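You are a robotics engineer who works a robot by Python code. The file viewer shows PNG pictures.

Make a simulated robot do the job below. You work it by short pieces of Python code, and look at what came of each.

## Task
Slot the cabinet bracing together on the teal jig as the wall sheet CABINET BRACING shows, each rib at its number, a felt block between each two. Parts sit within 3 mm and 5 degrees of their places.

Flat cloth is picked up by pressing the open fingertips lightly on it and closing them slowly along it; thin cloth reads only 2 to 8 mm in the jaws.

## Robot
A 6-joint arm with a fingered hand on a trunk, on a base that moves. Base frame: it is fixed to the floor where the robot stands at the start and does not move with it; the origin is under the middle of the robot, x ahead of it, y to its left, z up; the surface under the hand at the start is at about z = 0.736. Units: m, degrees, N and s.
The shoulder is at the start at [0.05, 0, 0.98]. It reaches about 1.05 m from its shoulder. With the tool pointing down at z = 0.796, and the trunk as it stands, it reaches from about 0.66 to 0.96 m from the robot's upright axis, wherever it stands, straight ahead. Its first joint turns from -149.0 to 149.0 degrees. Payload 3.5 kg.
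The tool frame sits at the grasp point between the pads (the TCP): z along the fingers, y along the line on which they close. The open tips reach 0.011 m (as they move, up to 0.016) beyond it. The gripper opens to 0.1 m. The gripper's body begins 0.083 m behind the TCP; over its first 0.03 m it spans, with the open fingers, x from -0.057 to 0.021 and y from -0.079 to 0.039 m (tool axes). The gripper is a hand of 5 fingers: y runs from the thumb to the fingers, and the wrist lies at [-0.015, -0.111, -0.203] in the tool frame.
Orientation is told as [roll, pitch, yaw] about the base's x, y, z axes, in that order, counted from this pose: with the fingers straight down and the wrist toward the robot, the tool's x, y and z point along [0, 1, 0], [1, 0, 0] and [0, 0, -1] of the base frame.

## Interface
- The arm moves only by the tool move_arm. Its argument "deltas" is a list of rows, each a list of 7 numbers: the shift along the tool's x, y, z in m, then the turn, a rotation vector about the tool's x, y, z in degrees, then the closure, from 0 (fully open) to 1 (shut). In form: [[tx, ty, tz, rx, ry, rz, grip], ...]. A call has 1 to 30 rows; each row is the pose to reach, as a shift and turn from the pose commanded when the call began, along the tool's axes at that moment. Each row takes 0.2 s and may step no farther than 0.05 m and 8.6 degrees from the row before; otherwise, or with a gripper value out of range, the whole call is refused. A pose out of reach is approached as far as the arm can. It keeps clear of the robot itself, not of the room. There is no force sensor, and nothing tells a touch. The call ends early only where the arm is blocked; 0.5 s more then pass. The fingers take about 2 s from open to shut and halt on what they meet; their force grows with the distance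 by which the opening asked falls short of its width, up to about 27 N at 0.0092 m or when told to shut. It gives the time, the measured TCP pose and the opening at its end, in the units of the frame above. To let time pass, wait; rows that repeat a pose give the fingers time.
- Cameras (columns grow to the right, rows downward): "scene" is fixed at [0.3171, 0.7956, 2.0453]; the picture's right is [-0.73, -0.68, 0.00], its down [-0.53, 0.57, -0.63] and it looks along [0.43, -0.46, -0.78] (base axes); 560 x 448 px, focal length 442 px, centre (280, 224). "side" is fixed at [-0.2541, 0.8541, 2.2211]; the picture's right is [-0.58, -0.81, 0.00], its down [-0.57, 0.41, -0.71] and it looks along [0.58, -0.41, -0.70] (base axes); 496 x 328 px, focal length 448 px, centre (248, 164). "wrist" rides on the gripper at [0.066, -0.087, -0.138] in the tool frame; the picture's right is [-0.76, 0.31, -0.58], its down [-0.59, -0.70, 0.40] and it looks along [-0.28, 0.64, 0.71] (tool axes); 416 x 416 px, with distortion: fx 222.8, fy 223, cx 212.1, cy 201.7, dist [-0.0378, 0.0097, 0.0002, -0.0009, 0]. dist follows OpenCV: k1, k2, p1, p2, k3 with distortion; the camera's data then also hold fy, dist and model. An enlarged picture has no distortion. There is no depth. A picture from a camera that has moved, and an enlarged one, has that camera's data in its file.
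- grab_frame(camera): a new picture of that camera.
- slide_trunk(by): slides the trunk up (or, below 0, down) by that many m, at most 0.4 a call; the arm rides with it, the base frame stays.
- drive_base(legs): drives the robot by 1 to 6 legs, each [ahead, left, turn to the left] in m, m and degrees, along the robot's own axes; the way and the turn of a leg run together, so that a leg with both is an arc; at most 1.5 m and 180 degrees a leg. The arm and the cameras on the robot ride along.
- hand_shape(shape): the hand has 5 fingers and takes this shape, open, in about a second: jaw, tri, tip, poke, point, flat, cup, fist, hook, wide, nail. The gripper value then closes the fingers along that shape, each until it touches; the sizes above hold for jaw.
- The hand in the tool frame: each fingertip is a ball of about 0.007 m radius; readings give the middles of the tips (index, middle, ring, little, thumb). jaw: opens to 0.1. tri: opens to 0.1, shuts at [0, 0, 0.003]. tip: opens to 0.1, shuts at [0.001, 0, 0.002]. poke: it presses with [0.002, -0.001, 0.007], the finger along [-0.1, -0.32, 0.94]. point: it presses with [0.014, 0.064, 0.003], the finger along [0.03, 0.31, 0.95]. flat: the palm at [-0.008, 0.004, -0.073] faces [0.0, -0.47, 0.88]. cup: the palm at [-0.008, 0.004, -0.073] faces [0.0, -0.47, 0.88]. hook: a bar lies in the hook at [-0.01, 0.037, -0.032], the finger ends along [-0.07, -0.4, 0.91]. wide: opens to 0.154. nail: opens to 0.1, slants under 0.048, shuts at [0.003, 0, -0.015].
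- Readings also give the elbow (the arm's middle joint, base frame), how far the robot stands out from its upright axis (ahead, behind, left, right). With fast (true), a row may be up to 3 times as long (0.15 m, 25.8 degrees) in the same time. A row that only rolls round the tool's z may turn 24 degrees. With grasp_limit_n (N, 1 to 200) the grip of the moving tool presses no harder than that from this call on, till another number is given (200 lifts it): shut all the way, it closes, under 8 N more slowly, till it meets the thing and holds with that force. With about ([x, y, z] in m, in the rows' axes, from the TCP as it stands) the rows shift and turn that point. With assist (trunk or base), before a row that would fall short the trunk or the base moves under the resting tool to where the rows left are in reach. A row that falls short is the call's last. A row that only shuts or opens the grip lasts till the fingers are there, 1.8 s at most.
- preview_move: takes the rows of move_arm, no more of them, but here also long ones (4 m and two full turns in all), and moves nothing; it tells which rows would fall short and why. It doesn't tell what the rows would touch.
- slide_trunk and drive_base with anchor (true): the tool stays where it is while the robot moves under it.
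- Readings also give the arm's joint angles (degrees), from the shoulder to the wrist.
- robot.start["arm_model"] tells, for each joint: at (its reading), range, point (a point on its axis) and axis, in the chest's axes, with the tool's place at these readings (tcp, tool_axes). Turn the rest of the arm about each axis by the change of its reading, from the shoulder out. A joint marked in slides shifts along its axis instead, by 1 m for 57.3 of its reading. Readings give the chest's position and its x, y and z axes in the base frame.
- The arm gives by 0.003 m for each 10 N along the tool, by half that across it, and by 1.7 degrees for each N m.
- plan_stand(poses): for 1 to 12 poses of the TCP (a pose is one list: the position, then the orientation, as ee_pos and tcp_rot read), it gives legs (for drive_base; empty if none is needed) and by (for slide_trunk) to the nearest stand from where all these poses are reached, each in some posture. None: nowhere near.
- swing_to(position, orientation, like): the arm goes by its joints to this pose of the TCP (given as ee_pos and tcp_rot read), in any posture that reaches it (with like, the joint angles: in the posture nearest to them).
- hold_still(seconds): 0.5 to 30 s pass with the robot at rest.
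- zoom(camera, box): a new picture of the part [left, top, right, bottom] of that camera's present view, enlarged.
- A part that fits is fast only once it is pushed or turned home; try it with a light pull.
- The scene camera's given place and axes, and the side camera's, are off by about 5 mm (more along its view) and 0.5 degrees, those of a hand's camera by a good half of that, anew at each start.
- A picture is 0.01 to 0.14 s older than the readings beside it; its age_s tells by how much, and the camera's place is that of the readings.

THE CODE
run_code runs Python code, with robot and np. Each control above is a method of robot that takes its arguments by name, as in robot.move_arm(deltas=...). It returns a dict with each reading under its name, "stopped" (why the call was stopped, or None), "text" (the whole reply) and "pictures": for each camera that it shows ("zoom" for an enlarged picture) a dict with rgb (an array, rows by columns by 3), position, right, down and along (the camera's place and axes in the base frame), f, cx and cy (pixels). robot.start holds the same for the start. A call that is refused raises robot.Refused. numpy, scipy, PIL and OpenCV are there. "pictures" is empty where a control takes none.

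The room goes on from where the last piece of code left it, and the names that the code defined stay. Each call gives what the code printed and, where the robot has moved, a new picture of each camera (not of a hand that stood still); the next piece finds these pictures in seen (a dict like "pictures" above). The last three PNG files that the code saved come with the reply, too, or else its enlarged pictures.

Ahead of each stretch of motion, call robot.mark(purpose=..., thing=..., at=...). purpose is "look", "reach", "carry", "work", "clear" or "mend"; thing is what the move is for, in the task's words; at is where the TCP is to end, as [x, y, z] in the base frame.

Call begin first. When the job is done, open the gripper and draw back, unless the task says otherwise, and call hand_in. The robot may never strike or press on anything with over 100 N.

Request:
begin()

```text
The code runs in /workdir/runs/start0.
clock: 0.0
ee_pos: [0.6225, -0.4034, 0.9763]
tcp_rot: [0.0, 0.0, 0.1]
gripper_width: 0.0998
shape: jaw
fingertips: [[0.0056, 0.0549, 0.0004], [-0.0112, 0.0568, 0.0037], [-0.0273, 0.0569, 0.0004], [-0.0431, 0.0533, -0.0208], [0.0001, -0.0578, 0.0029]]
joint angles: [42.1, 107.7, 0.0, 10.0, 24.2, -79.5, -40.5]
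elbow: [0.4409, -0.3552, 1.1504]
trunk travel left (down, up): [-0.475, 0.235]
robot x, y, heading: [-0.0005, 0.002, -0.4]
stands out: [0.694, 0.312, 0.31, 0.471]
chest position: [-0.0015, 0.0006, 0.9791]
chest axes: [[1.0, 0.0, 0.0008], [0.0, 1.0, 0.0003], [-0.0008, -0.0003, 1.0]]
at 0 s; pictures: scene, wrist, side
```

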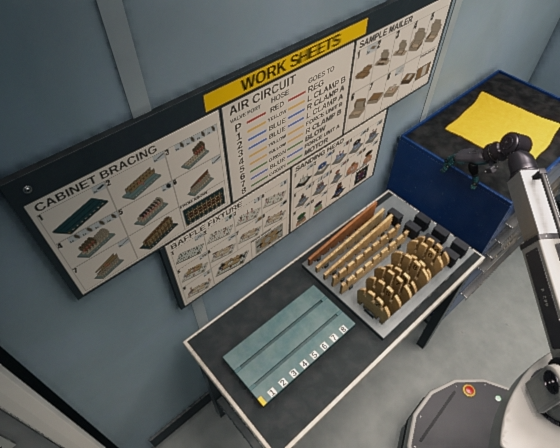

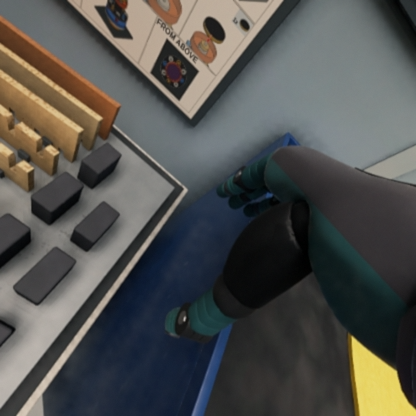

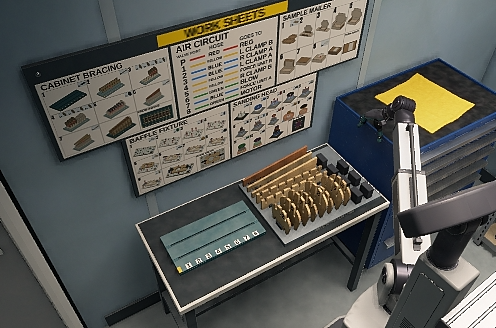

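```python
from PIL import Image
import cv2
print(robot.start.keys())
print(robot.start['arm_model'])
def save(p,name,s=1):
    im=Image.fromarray(p['rgb'])
    if s!=1: im=im.resize((int(im.width*s),int(im.height*s)),Image.LANCZOS)
    im.save(name)
r=robot.zoom(camera='scene',box=[15,115,235,300]); z=r['pictures']['zoom']; print(z['rgb'].shape,{k:v for k,v in z.items() if k!='rgb'}); save(z,'a.png',2)
r=robot.zoom(camera='scene',box=[295,180,485,345]); z2=r['pictures']['zoom']; save(z2,'b.png',2)
r=robot.zoom(camera='scene',box=[210,270,370,415]); z3=r['pictures']['zoom']; save(z3,'c.png',2)
```

```text
dict_keys(['stopped', 'text', 'clock', 'ee_pos', 'tcp_rot', 'gripper_width', 'shape', 'fingertips', 'joint angles', 'elbow', 'trunk travel left (down, up)', 'robot x, y, heading', 'stands out', 'chest position', 'chest axes', 'pictures', 'arm_model'])
{'at': [42.08, 107.74, 0.0, 10.02, 24.22, -79.51, -40.48], 'range': [[-147.0, 147.0], [38.0, 138.0], [0.0, 0.0], [0.0, 19.0], [-164.0, 164.0], [-115.0, 115.0], [-172.0, 172.0]], 'point': [[0.0507, 0.0002, -0.1297], [0.0508, 0.0003, 0.0003], [0.3053, -0.2295, 0.1098], [0.4431, -0.3539, 0.1691], [0.4431, -0.3539, 0.1691], [0.5139, -0.4177, 0.1995], [0.5529, -0.4177, 0.1476]], 'axis': [[-0.0008, -0.0003, -1.0], [-0.6702, -0.7422, 0.0007], [0.0, 0.0, 0.0], [0.7071, -0.6383, 0.3043], [0.7071, -0.6383, 0.3043], [-0.5188, -0.7607, -0.3901], [0.6012, -0.0002, -0.7991]], 'slides': [False, False, False, True, False, False, False], 'tcp': [0.6249, -0.4028, -0.0035], 'tool_axes': [[0.0, 1.0, -0.0003], [1.0, 0.0, -0.0008], [-0.0008, -0.0003, -1.0]]}
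(448, 560, 3) {'position': array([0.3171, 0.7956, 2.0453]), 'right': array([-0.7309, -0.6825,  0.    ]), 'down': array([-0.5319,  0.5697, -0.6265]), 'along': array([ 0.4275, -0.4579, -0.7794]), 'f': 1069.4, 'cx': 655.4, 'cy': 264.0, 'age_s': 0.026}
at 0 s; pictures: a.png, b.png, c.png
```

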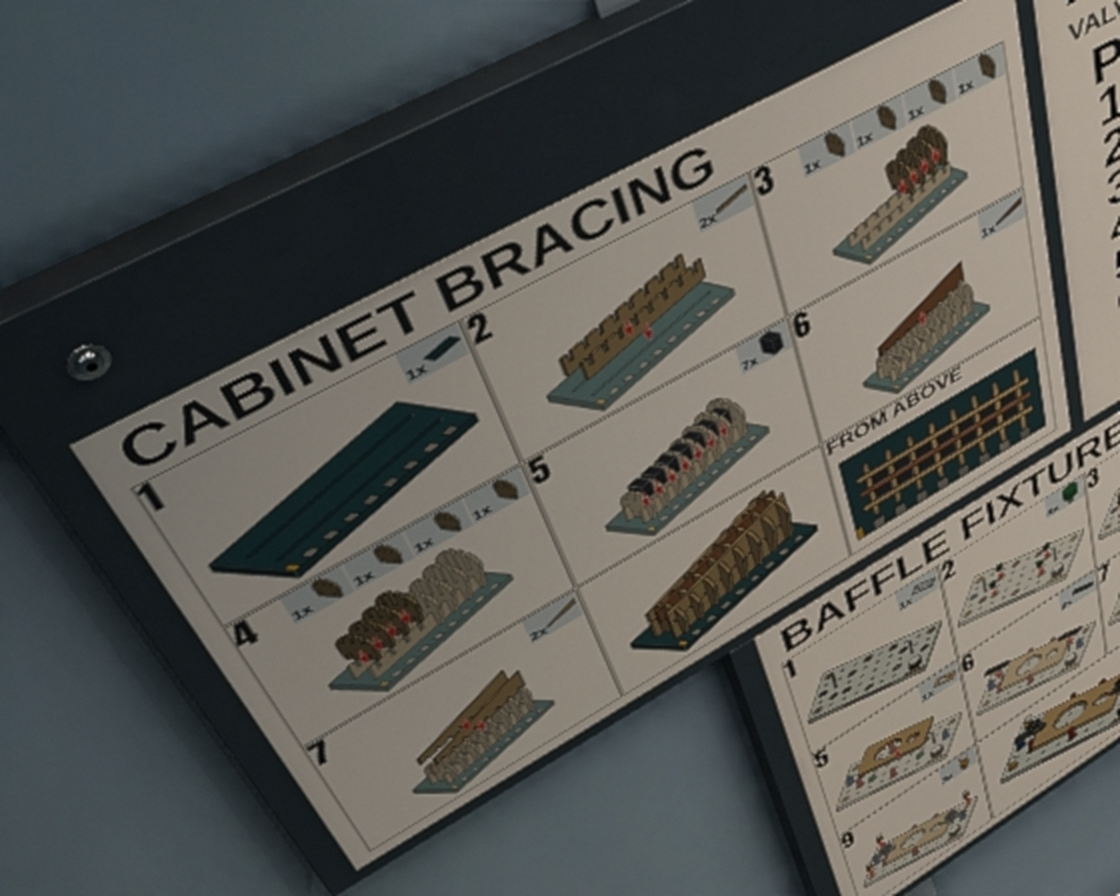

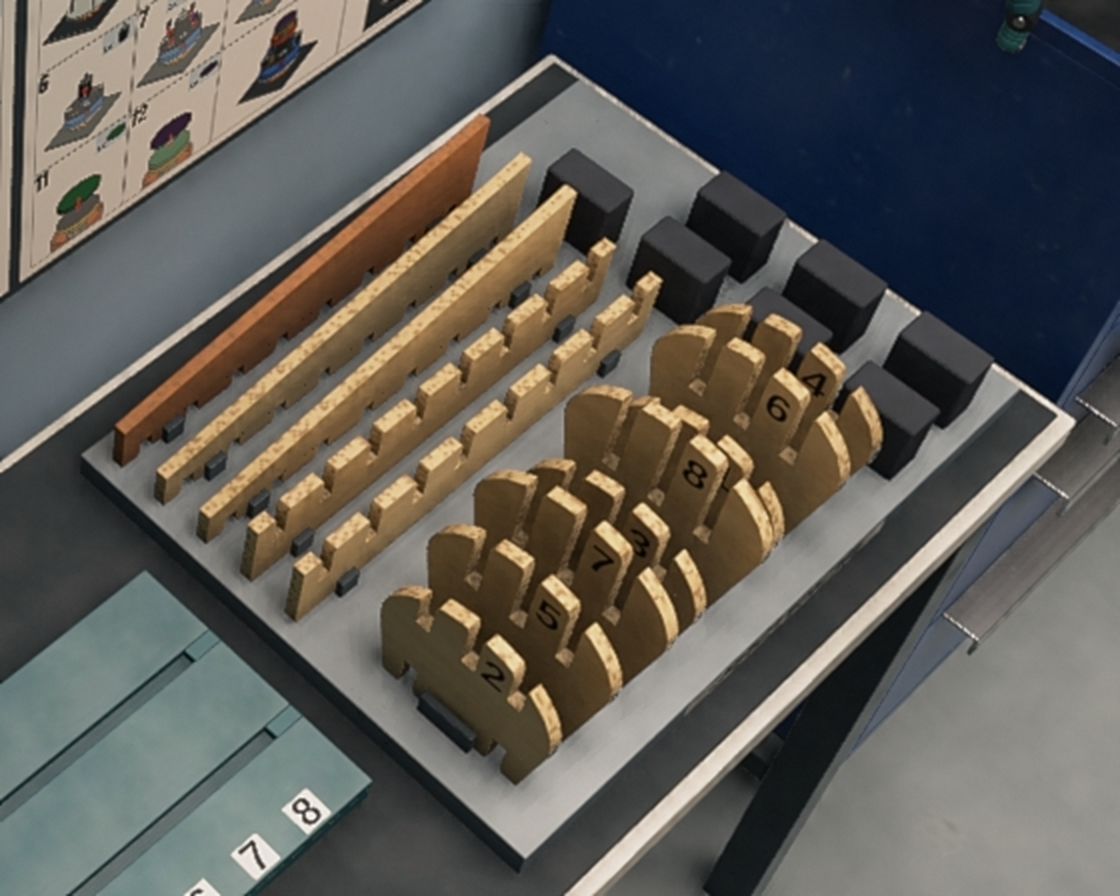

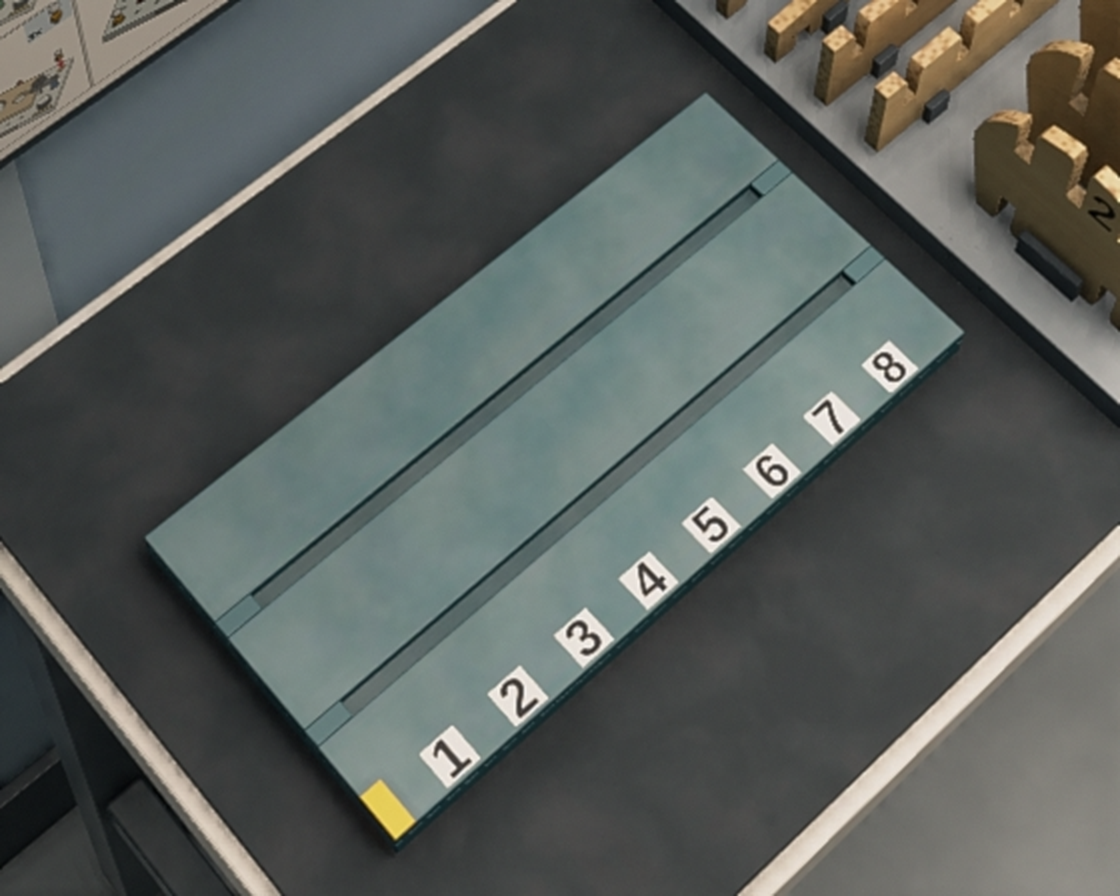

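```python
def Z(cam,box,name=None,s=2):
    z=robot.zoom(camera=cam,box=box)['pictures']['zoom']
    if name: save(z,name,s)
    return z
Z('scene',[85,145,178,220],'a.png');Z('scene',[140,115,233,190],'b.png');Z('scene',[135,165,228,245],'c.png')
```

```text
at 0 s; pictures: a.png, b.png, c.png
```

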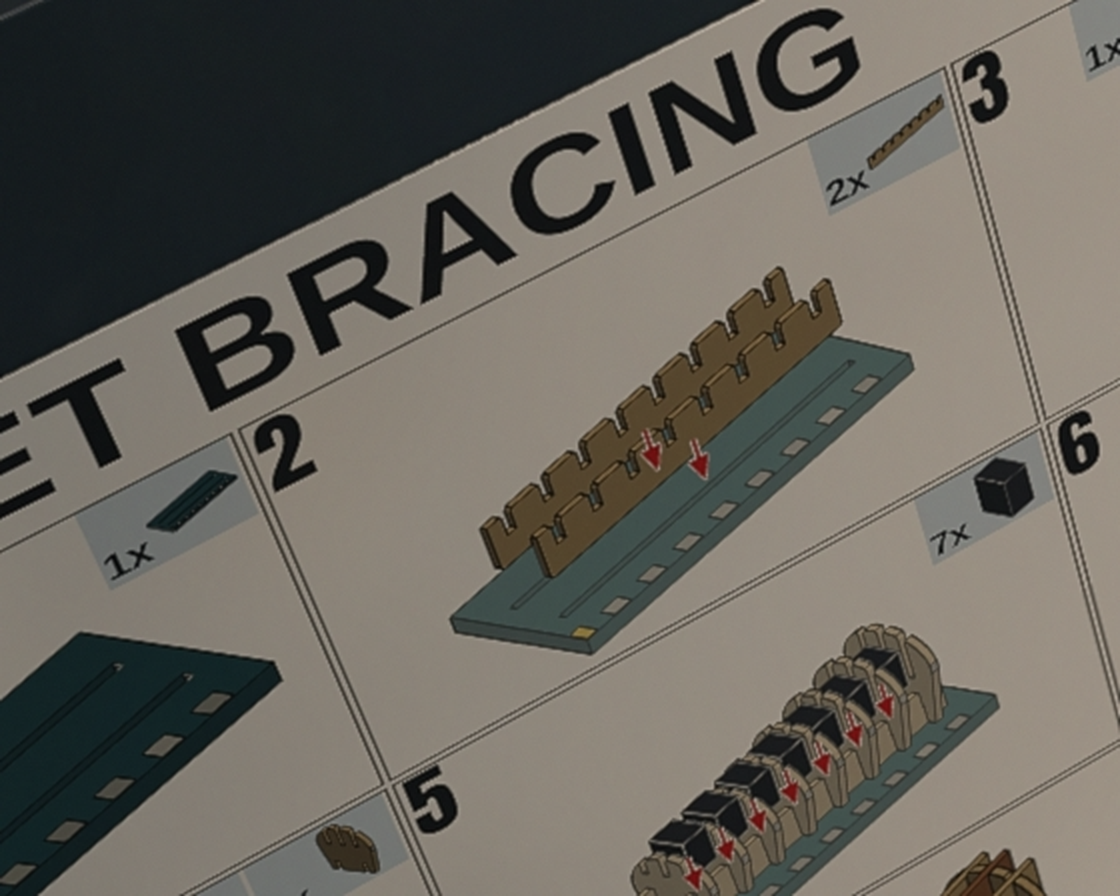

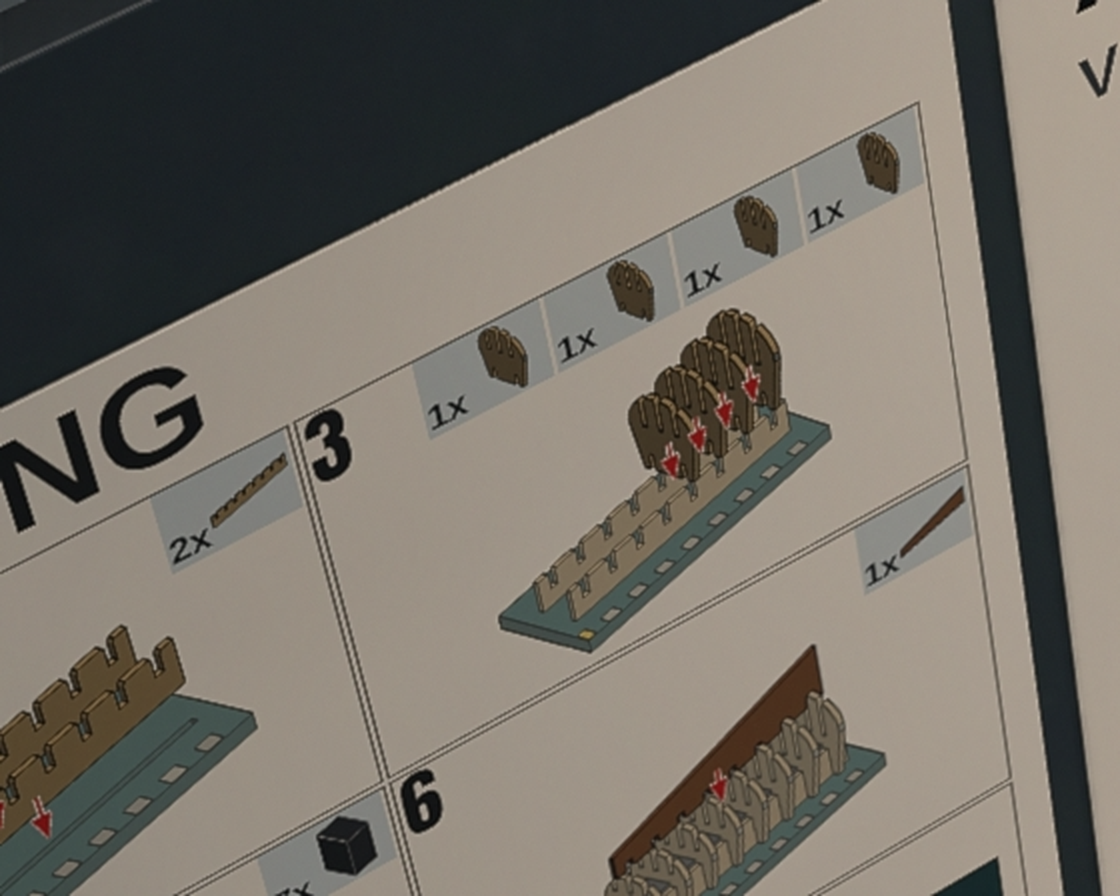

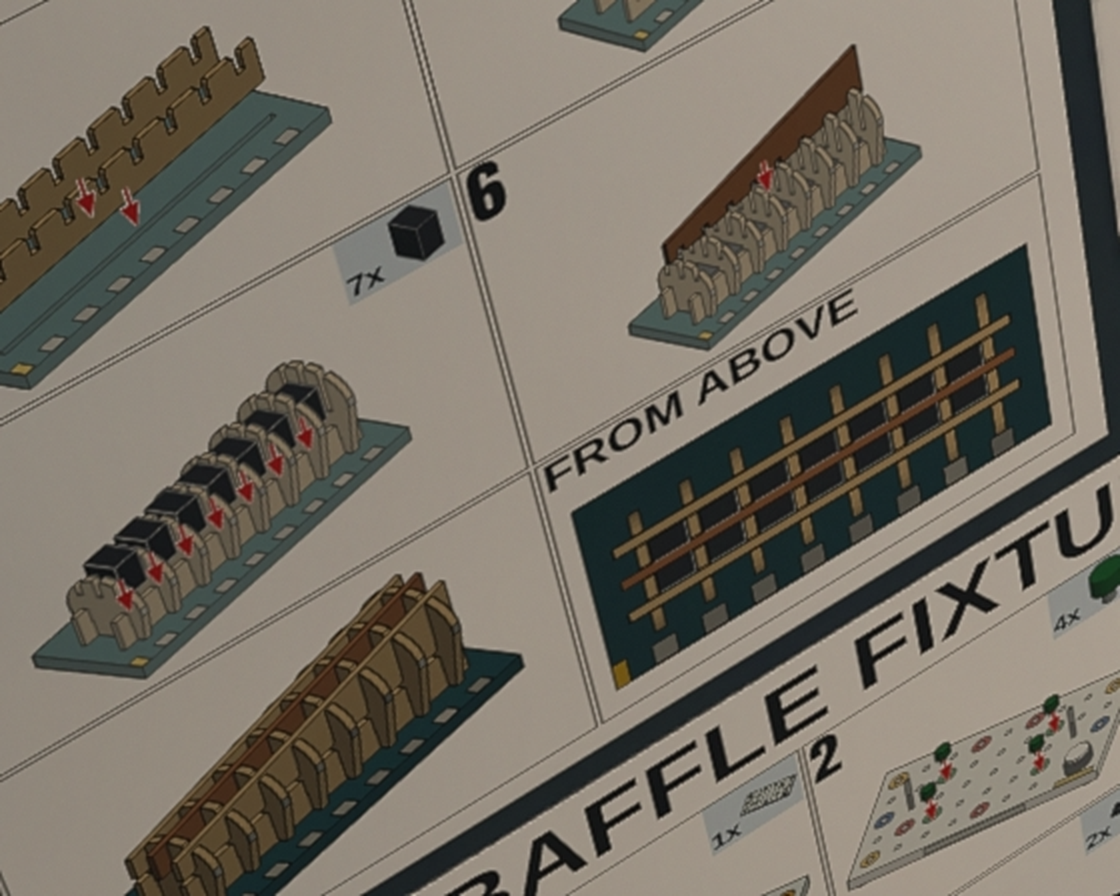

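```python
Z('scene',[55,205,148,290],'a.png');Z('side',[95,50,178,115],'b.png');Z('side',[45,85,128,160],'c.png')
```

```text
at 0 s; pictures: a.png, b.png, c.png
```

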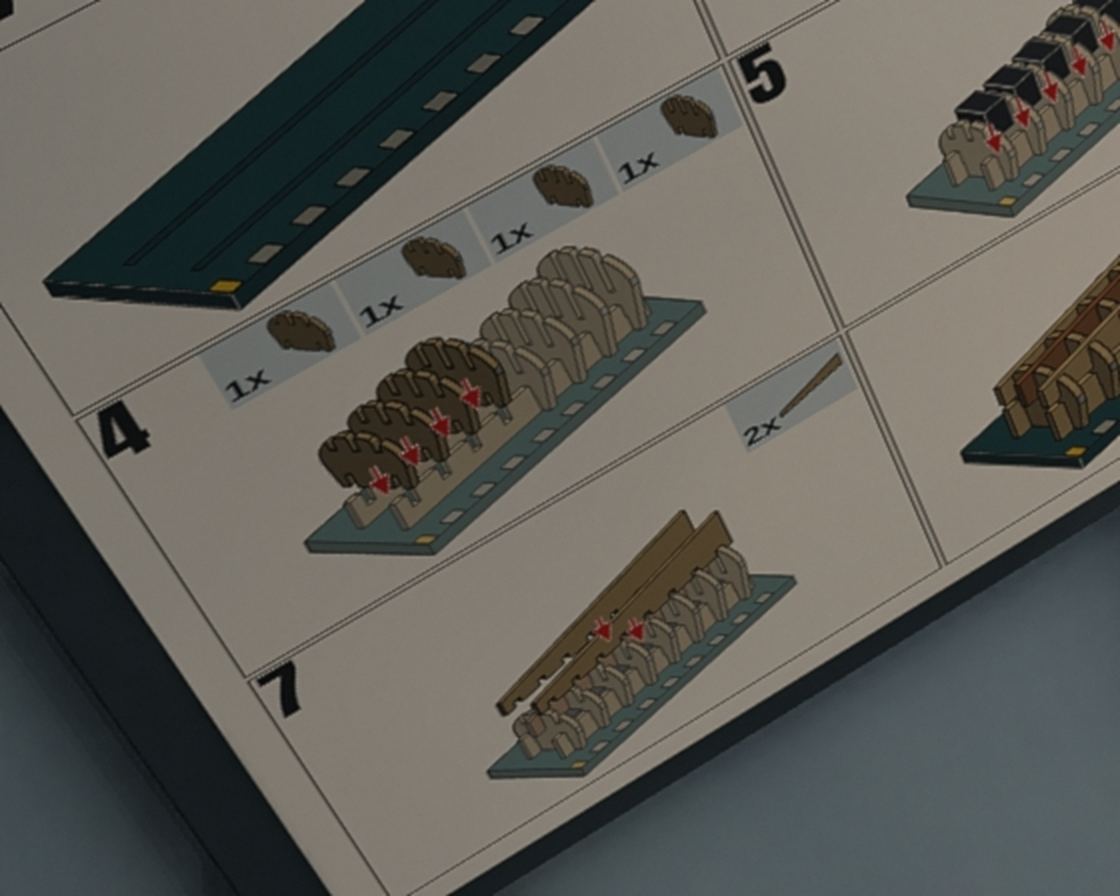

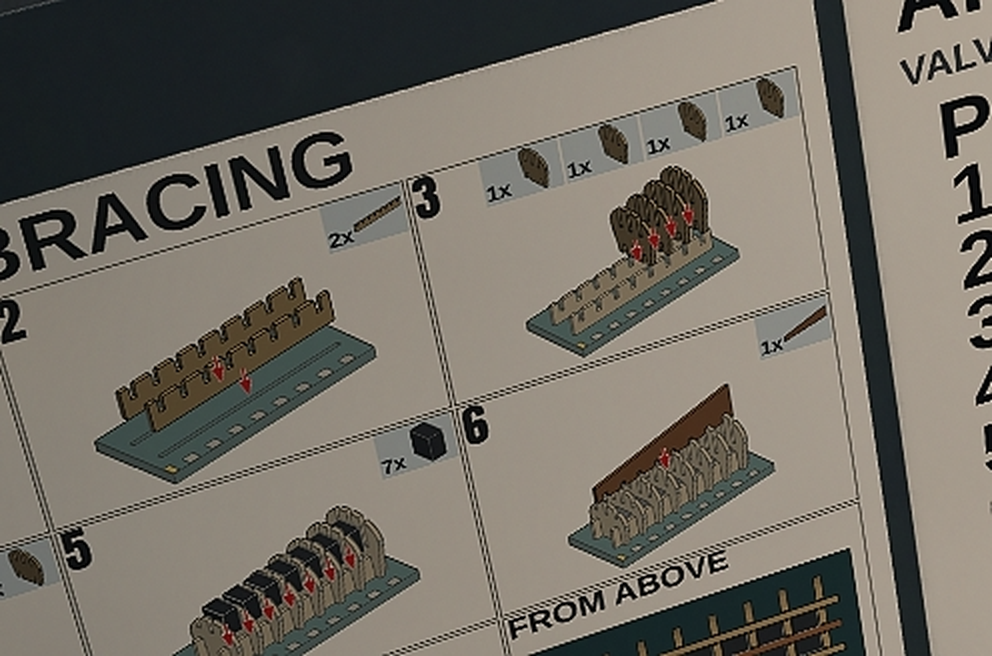

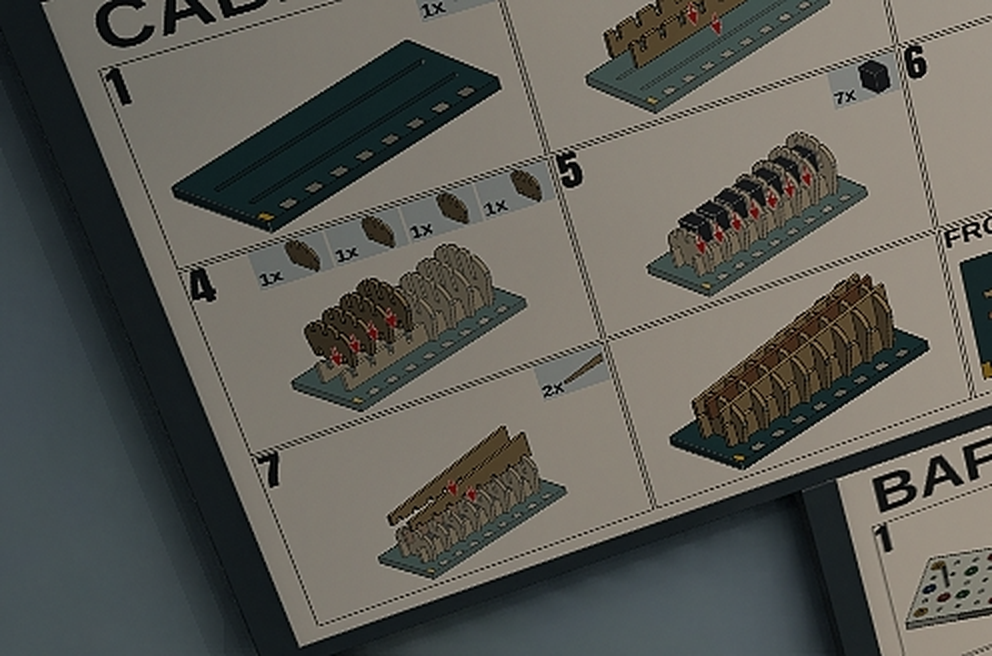

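```python
S0=robot.start['pictures']
for k,p in S0.items(): print(k,{a:b for a,b in p.items() if a!='rgb'})
def mosaic(cam,box,s=6):
    base=S0[cam]; H,W=base['rgb'].shape[:2]
    l,t,r,b=box
    bw,bh=W/s,H/s
    f=base['f']*s; cx=(base['cx']-l)*s; cy=(base['cy']-t)*s
    out=np.zeros((int((b-t)*s),int((r-l)*s),3),np.float32); wt=np.zeros(out.shape[:2],np.float32)
    nx=int(np.ceil((r-l-6)/(bw-6))); ny=int(np.ceil((b-t-6)/(bh-6)))
    xs=np.linspace(l,r-bw,nx) if nx>1 else [l]; ys=np.linspace(t,b-bh,ny) if ny>1 else [t]
    for y in ys:
        for x in xs:
            z=robot.zoom(camera=cam,box=[float(x),float(y),float(x+bw),float(y+bh)])['pictures']['zoom']
            k=f/z['f']
            # continuous coords: pixel centre = index+0.5
            M=np.array([[k,0,cx-k*z['cx']+0.5*k-0.5],[0,k,cy-k*z['cy']+0.5*k-0.5]])
            h,w=z['rgb'].shape[:2]
            wy=np.minimum(np.arange(h)+1,h-np.arange(h)).clip(0,20); wx=np.minimum(np.arange(w)+1,w-np.arange(w)).clip(0,20)
            ww=np.outer(wy,wx).astype(np.float32)
            im=cv2.warpAffine(z['rgb'].astype(np.float32),M,out.shape[1::-1],flags=cv2.INTER_CUBIC,borderMode=cv2.BORDER_REPLICATE)
            w2=cv2.warpAffine(ww,M,out.shape[1::-1])
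            out+=im*w2[...,None]; wt+=w2
    out/=np.maximum(wt,1e-6)[...,None]
    return dict(rgb=out.clip(0,255).astype(np.uint8),position=z['position'],right=z['right'],down=z['down'],along=z['along'],f=f,cx=cx,cy=cy,cam=cam)
z=robot.zoom(camera='scene',box=[300,200,300+560/6,200+448/6])['pictures']['zoom']; print(z['f'],z['cx'],z['cy'],z['rgb'].shape)
z=robot.zoom(camera='side',box=[300,200,300+496/6,200+328/6])['pictures']['zoom']; print(z['f'],z['cx'],z['cy'],z['rgb'].shape)
MS0=mosaic('scene',[180,180,500,448]); MD0=mosaic('side',[130,135,400,320])
save(MS0,'ms0.png');save(MD0,'md0.png')
```

```text
scene {'position': array([0.3171, 0.7956, 2.0453]), 'right': array([-0.7309, -0.6825,  0.    ]), 'down': array([-0.5319,  0.5697, -0.6265]), 'along': array([ 0.4275, -0.4579, -0.7794]), 'f': 441.6, 'cx': 280.0, 'cy': 224.0, 'age_s': 0.026}
wrist {'position': array([ 0.5373, -0.3377,  1.1147]), 'right': array([ 0.3064, -0.7569,  0.5773]), 'down': array([-0.7023, -0.5891, -0.3995]), 'along': array([ 0.6425, -0.2831, -0.7121]), 'f': 222.8, 'cx': 212.1, 'cy': 201.7, 'fy': 223.0, 'dist': array([-0.0378,  0.0097,  0.0002, -0.0009,  0.    ]), 'model': 'radial', 'age_s': 0.032}
side {'position': array([-0.2541,  0.8541,  2.2211]), 'right': array([-0.581 , -0.8139,  0.    ]), 'down': array([-0.5714,  0.4079, -0.7122]), 'along': array([ 0.5797, -0.4138, -0.702 ]), 'f': 448.3, 'cx': 248.0, 'cy': 164.0, 'age_s': 0.039}
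2648.4 -119.7 143.9 (448, 560, 3)
2688.1 -311.8 -215.9 (328, 496, 3)
at 0 s; pictures: ms0.png, md0.png
```

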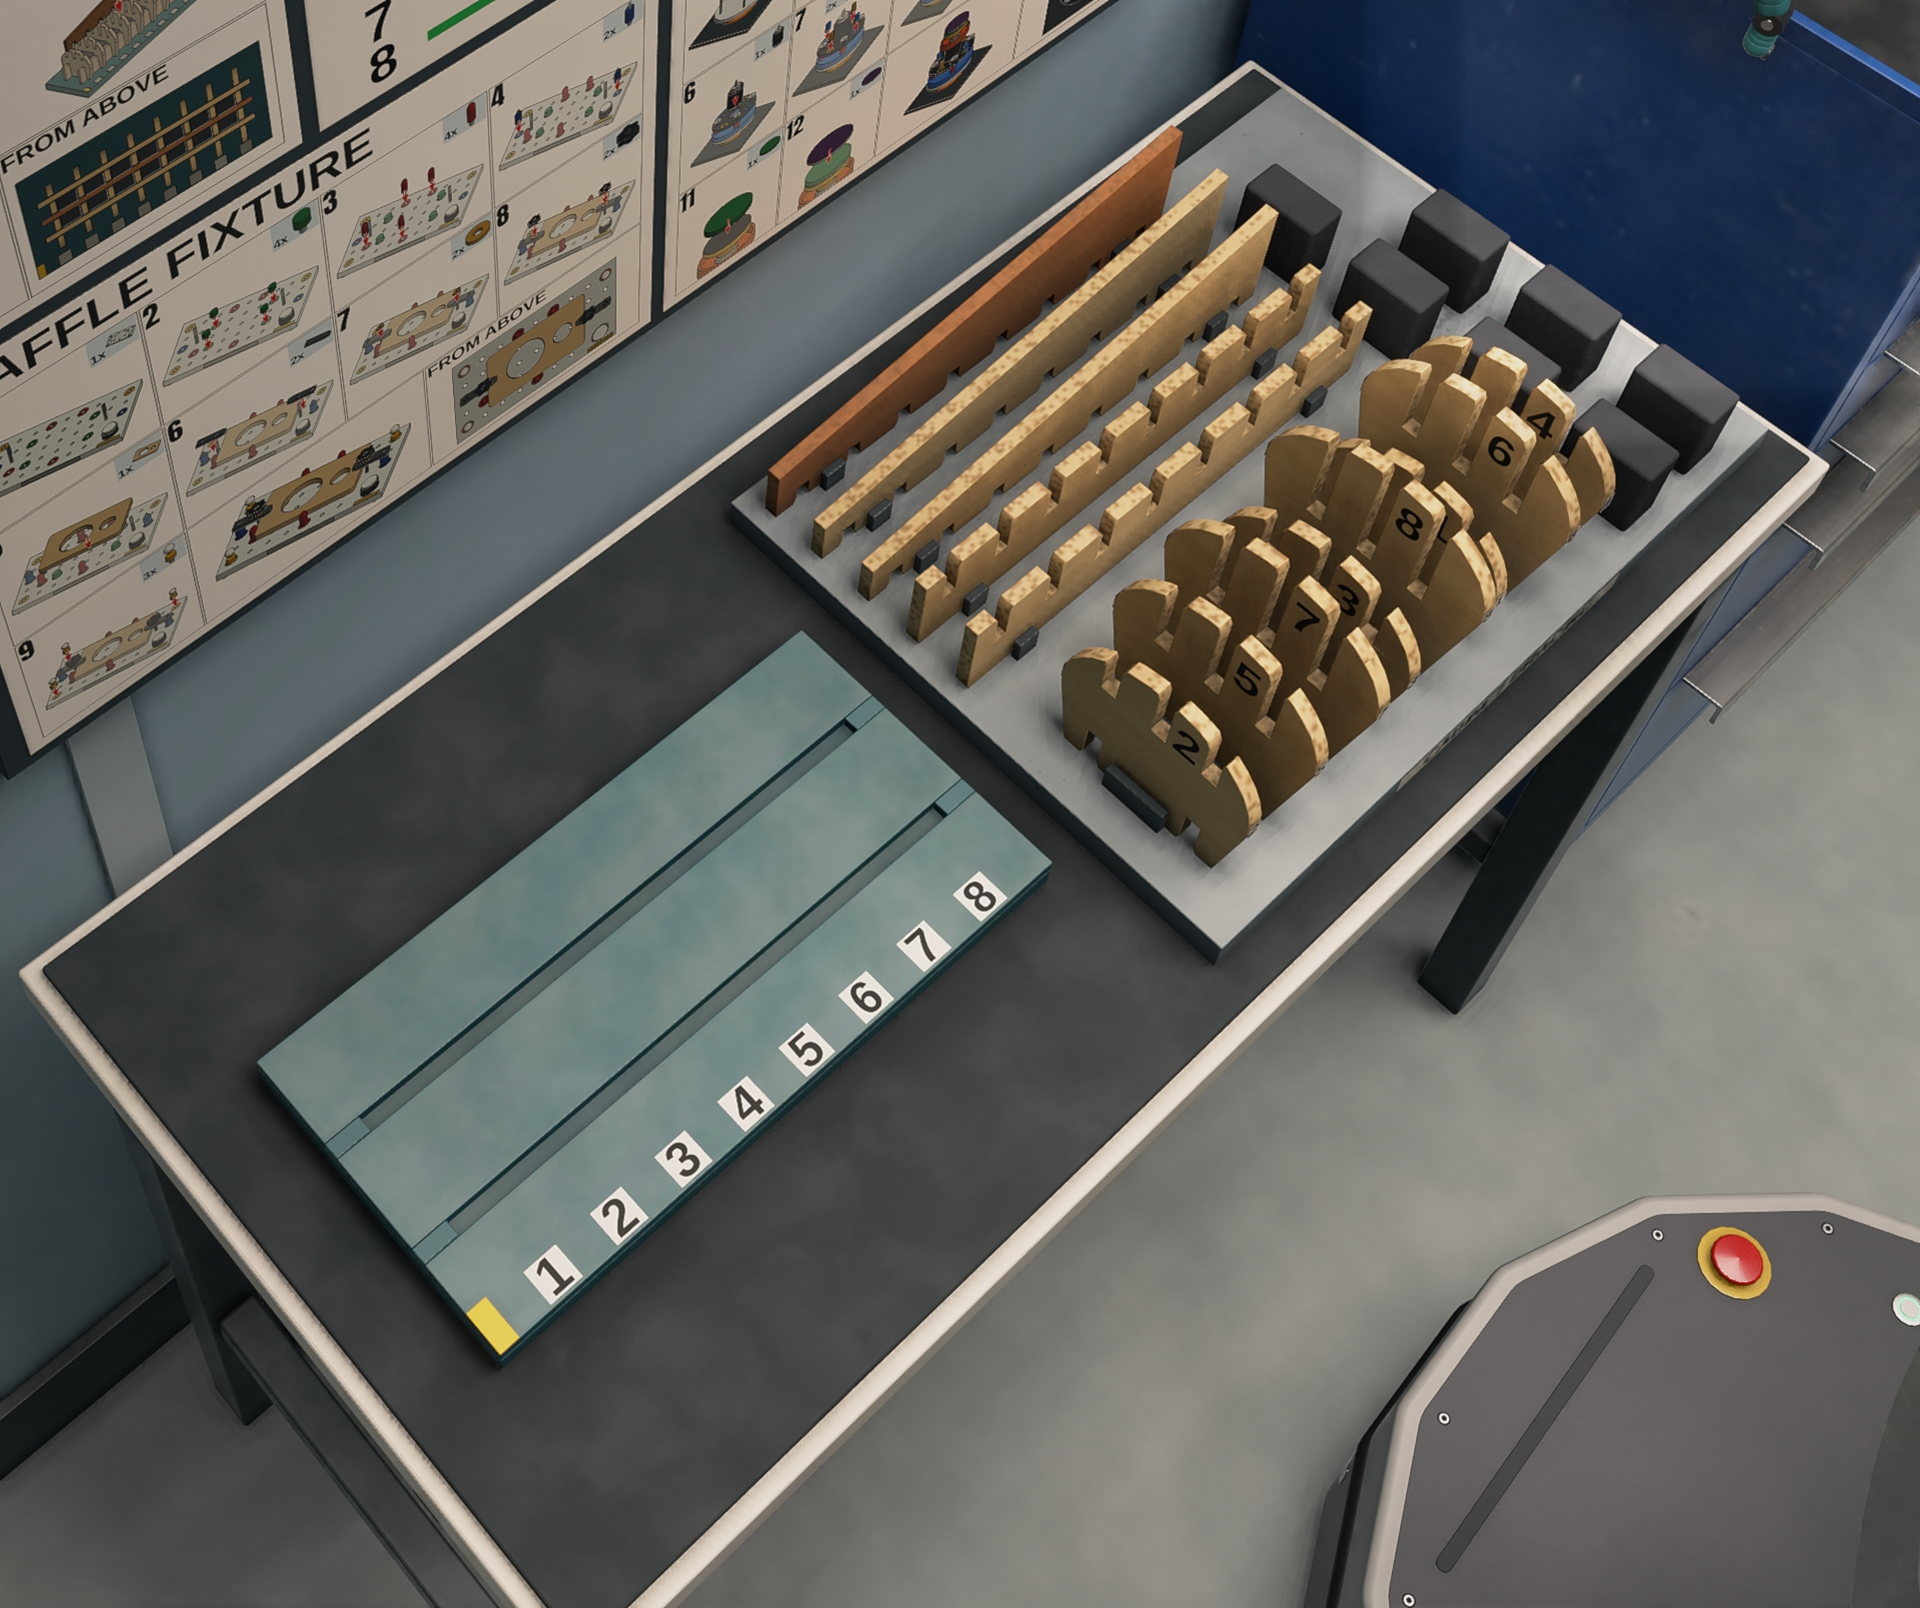

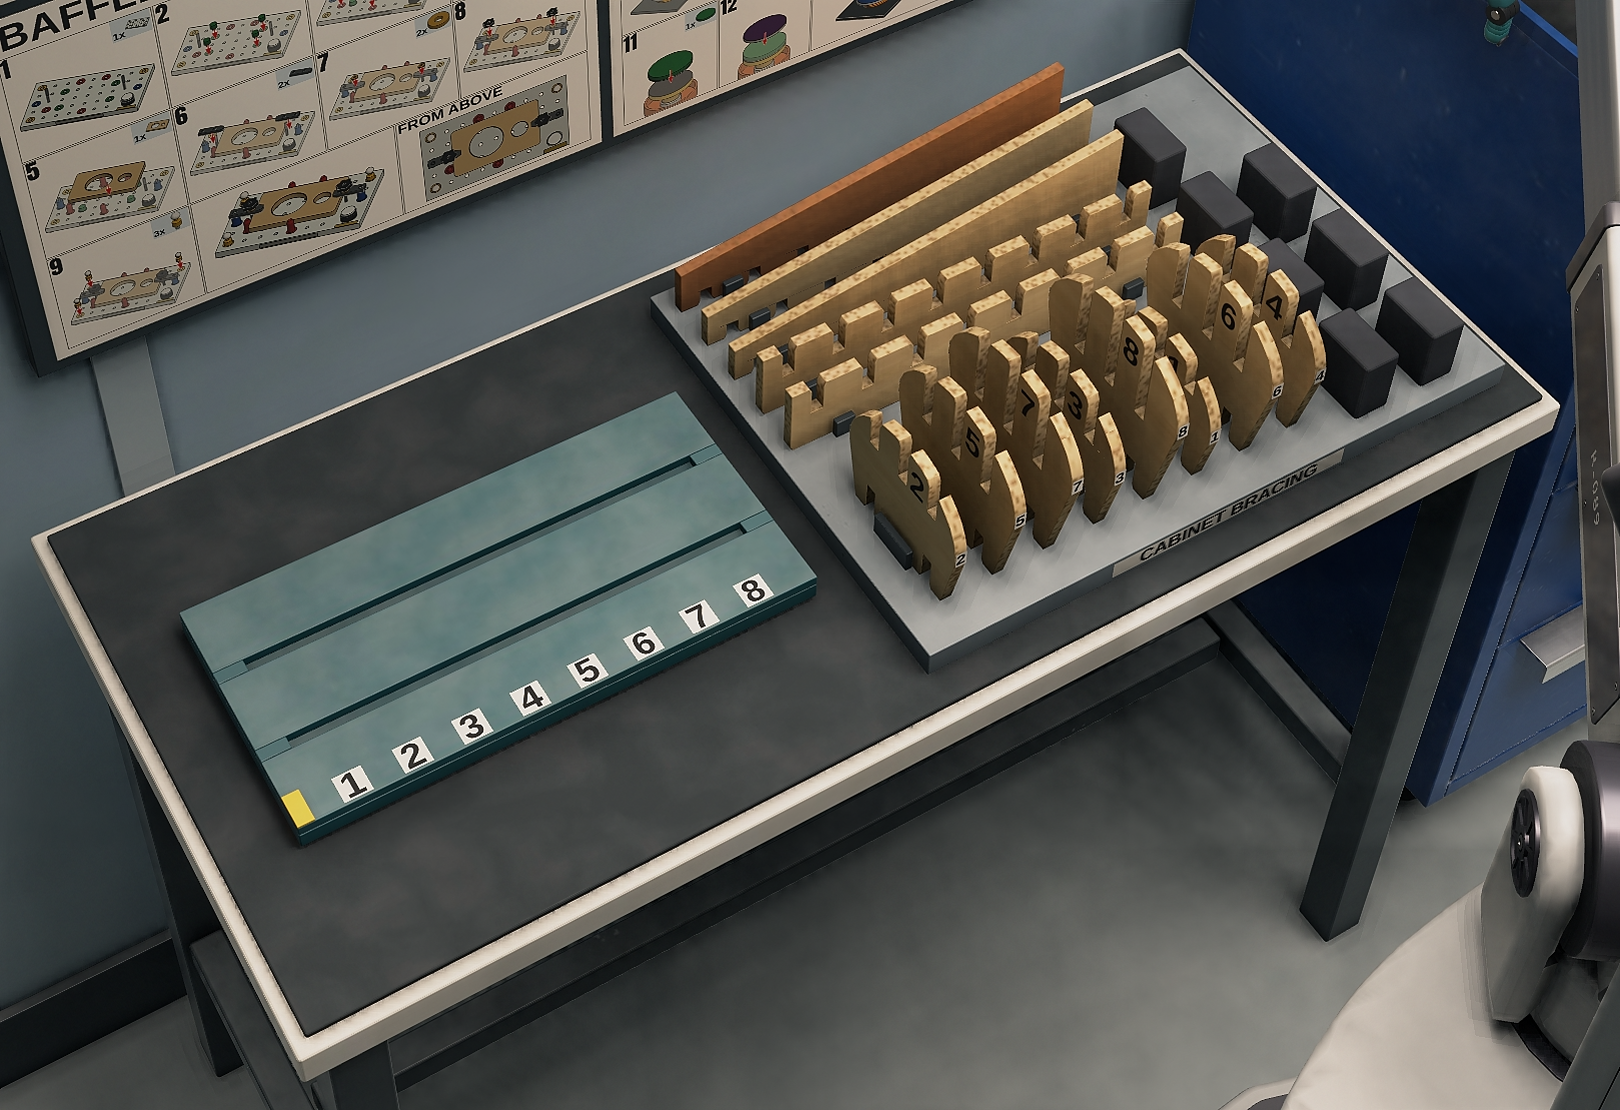

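```python
from scipy.spatial.transform import Rotation as Rot
from scipy.optimize import least_squares
np.set_printoptions(precision=4,suppress=True,linewidth=150)
def Rcam(c):
    R=np.array([c['right'],c['down'],c['along']],float); U,_,V=np.linalg.svd(R); return U@V
def ray(c,uv):
    d=np.array([(uv[0]-c['cx'])/c['f'],(uv[1]-c['cy'])/c['f'],1.0]); d=Rcam(c).T@d; return np.array(c['position'],float),d/np.linalg.norm(d)
def proj(c,P):
    q=(np.atleast_2d(P)-c['position'])@Rcam(c).T
    uv=np.c_[c['cx']+c['f']*q[:,0]/q[:,2],c['cy']+c['f']*q[:,1]/q[:,2]]
    return uv[0] if np.ndim(P)==1 else uv
def tri(obs):
    A=np.zeros((3,3));b=np.zeros(3)
    for c,uv in obs:
        o,d=ray(c,uv); M=np.eye(3)-np.outer(d,d); A+=M;b+=M@o
    P=np.linalg.solve(A,b); return P,[np.linalg.norm(proj(c,P)-uv) for c,uv in obs]
def onz(c,uv,z):
    o,d=ray(c,uv); return o+d*(z-o[2])/d[2]
pts={'jig_fl':((258,1062),(180,613)),'jig_fr':((802,631),(676,392)),'jig_nr':((1052,863),(817,579)),'jig_nl':((502,1357),(299,829)),
'tray_nl':((1219,949),(930,658)),'tray_fl':((732,502),(651,297)),'tab_fl':((19,972),(30,539)),'tab_nr':((1829,466),(1560,406)),'tab_fr':((1251,61),(1181,49)),
'spine_r':((1183,131),(1064,67)),'spine_l':((777,479),(681,276)),'c1_l':((976,632),(791,394)),'c1_r':((1372,309),(1184,217))}
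for k,(a,b) in pts.items():
    P,e=tri([(MS0,a),(MD0,b)]); print(k,P,np.round(e,1))
z=robot.zoom(camera='wrist',box=[0,0,208,208])['pictures']['zoom']; print({k:v for k,v in z.items() if k!='rgb'},z['rgb'].shape); save(z,'a.png',2)
z=robot.zoom(camera='wrist',box=[0,170,208,378])['pictures']['zoom'];save(z,'b.png',2)
```

```text
jig_fl [0.7761 0.5382 0.8168] [12.4  9.2]
jig_fr [0.7405 0.1774 0.8191] [13.5 10.5]
jig_nr [0.5623 0.1912 0.8123] [14.2 11.1]
jig_nl [0.5959 0.5543 0.8137] [15.5 11.5]
tray_nl [0.4746 0.1685 0.8069] [15.7 12.4]
tray_fl [0.8219 0.1416 0.8205] [12.9 10.1]
tab_fl [0.9078 0.5841 0.7902] [9.7 7.2]
tab_nr [ 0.3911 -0.3261  0.7905] [16.8 13.9]
tab_fr [ 0.814  -0.3606  0.7957] [14.9 12.2]
spine_r [ 0.7675 -0.1861  0.9048] [14.5 11.5]
spine_l [0.8006 0.1306 0.8534] [13.8 10.8]
c1_l [0.6568 0.1432 0.8724] [14.6 11.4]
c1_r [ 0.624  -0.175   0.8746] [16.4 13.1]
{'position': array([ 0.5373, -0.3377,  1.1147]), 'right': array([ 0.3064, -0.7569,  0.5773]), 'down': array([-0.7023, -0.5891, -0.3995]), 'along': array([ 0.6425, -0.2831, -0.7121]), 'f': 430.2, 'cx': 423.7, 'cy': 403.4, 'age_s': 0.032} (416, 416, 3)
at 0 s; pictures: a.png, b.png
```

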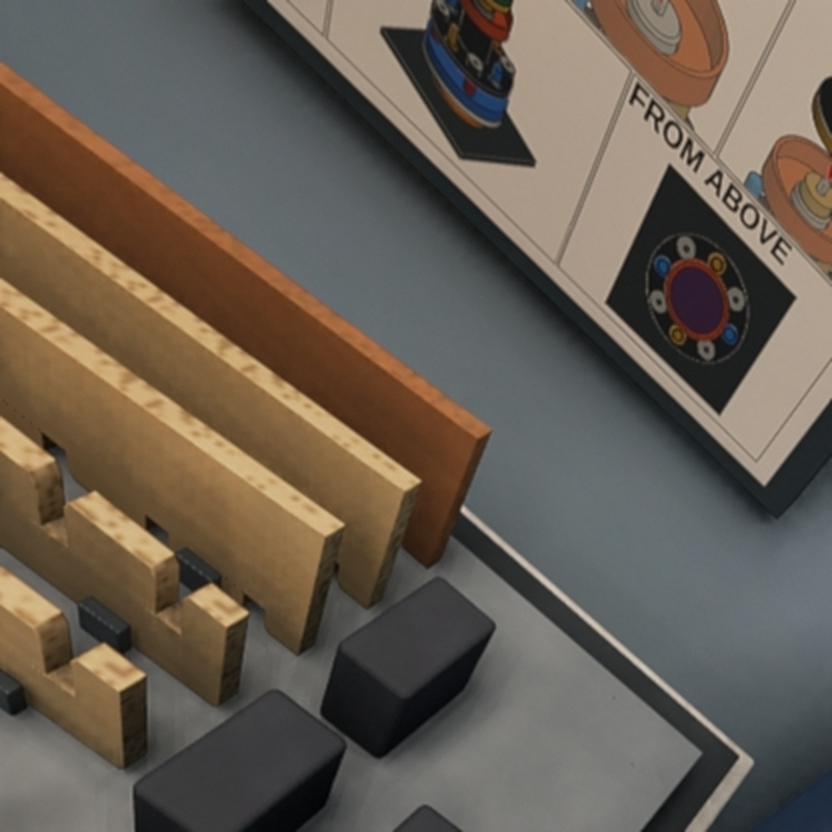

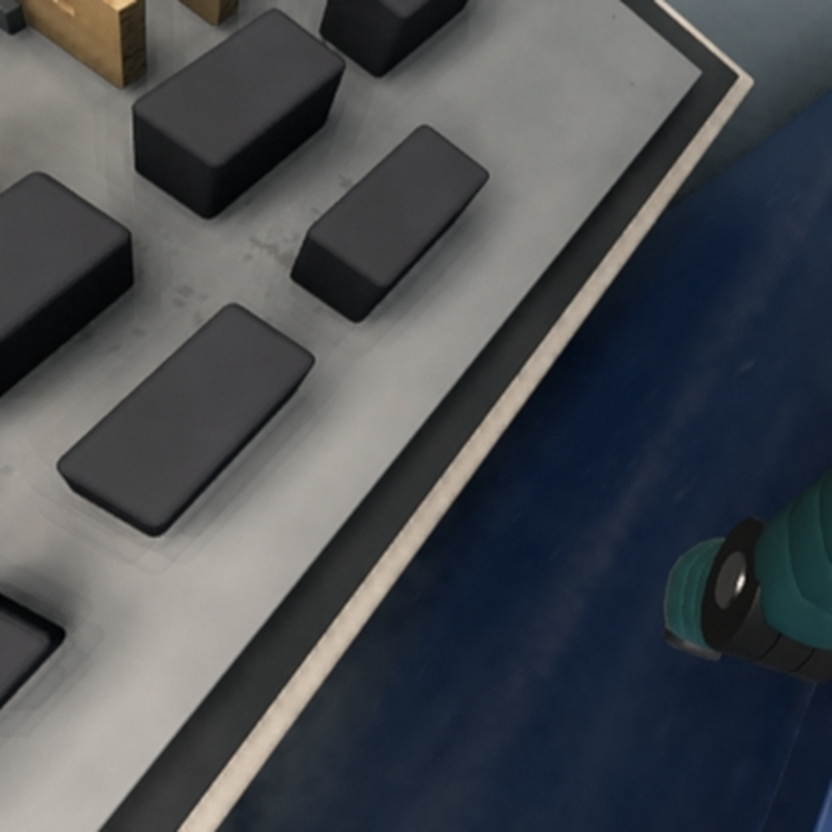

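```python
from PIL import ImageDraw
def crop(c,box,name,s=3,grid=50,marks=None,lines=None,gamma=1.0):
    l,t,r,b=[int(v) for v in box]
    a=c['rgb']
    if gamma!=1: a=(255*(a/255.0)**gamma).astype(np.uint8)
    im=Image.fromarray(a).crop((l,t,r,b)).resize((int((r-l)*s),int((b-t)*s)),Image.BICUBIC)
    d=ImageDraw.Draw(im)
    if grid:
        for x in range((l//grid+1)*grid,r,grid):
            d.text(((x-l)*s+2,2),str(x),fill=(0,255,255))
            for y in range((t//grid+1)*grid,b,grid):
                X,Y=(x-l)*s,(y-t)*s; d.line([X-4,Y,X+4,Y],fill=(0,255,255)); d.line([X,Y-4,X,Y+4],fill=(0,255,255))
        for y in range((t//grid+1)*grid,b,grid): d.text((2,(y-t)*s+2),str(y),fill=(0,255,255))
    if lines is not None:
        for L in lines:
            a_,b_=L[0],L[1]; col=L[2] if len(L)>2 else (255,0,0)
            d.line([(a_[0]-l)*s,(a_[1]-t)*s,(b_[0]-l)*s,(b_[1]-t)*s],fill=col)
    if marks is not None:
        for m in marks:
            X,Y=(m[0]-l)*s,(m[1]-t)*s; d.ellipse([X-3,Y-3,X+3,Y+3],outline=(255,0,255))
    if name: im.save(name)
    return im
def wmosaic(boxes=None,s=3):
    # undistorted virtual wrist view, 3x
    f=222.8*s; W=int(440*s); cx=cy=W/2
    out=np.zeros((W,W,3),np.float32); wt=np.zeros((W,W),np.float32)
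    if boxes is None: boxes=[[x,y,x+148,y+148] for y in (0,134,268) for x in (0,134,268)]
    for bx in boxes:
        z=robot.zoom(camera='wrist',box=[float(v) for v in bx])['pictures']['zoom']
        k=f/z['f']; M=np.array([[k,0,cx-k*z['cx']+0.5*k-0.5],[0,k,cy-k*z['cy']+0.5*k-0.5]])
        h,w=z['rgb'].shape[:2]
        wy=np.minimum(np.arange(h)+1,h-np.arange(h)).clip(0,20); wx=np.minimum(np.arange(w)+1,w-np.arange(w)).clip(0,20)
        im=cv2.warpAffine(z['rgb'].astype(np.float32),M,(W,W),flags=cv2.INTER_CUBIC,borderMode=cv2.BORDER_REPLICATE)
        w2=cv2.warpAffine(np.outer(wy,wx).astype(np.float32),M,(W,W)); out+=im*w2[...,None]; wt+=w2
    out/=np.maximum(wt,1e-6)[...,None]
    return dict(rgb=out.clip(0,255).astype(np.uint8),position=z['position'],right=z['right'],down=z['down'],along=z['along'],f=f,cx=cx,cy=cy,cam='wrist')
MW0=wmosaic()
crop(MW0,[0,0,1320,1320],'a.png',1,100)
crop(MS0,[1100,40,1560,420],'b.png',3,gamma=0.7)
crop(MD0,[980,30,1440,330],'c.png',3,gamma=0.7)
```

```text
at 0 s; pictures: a.png, b.png, c.png
```

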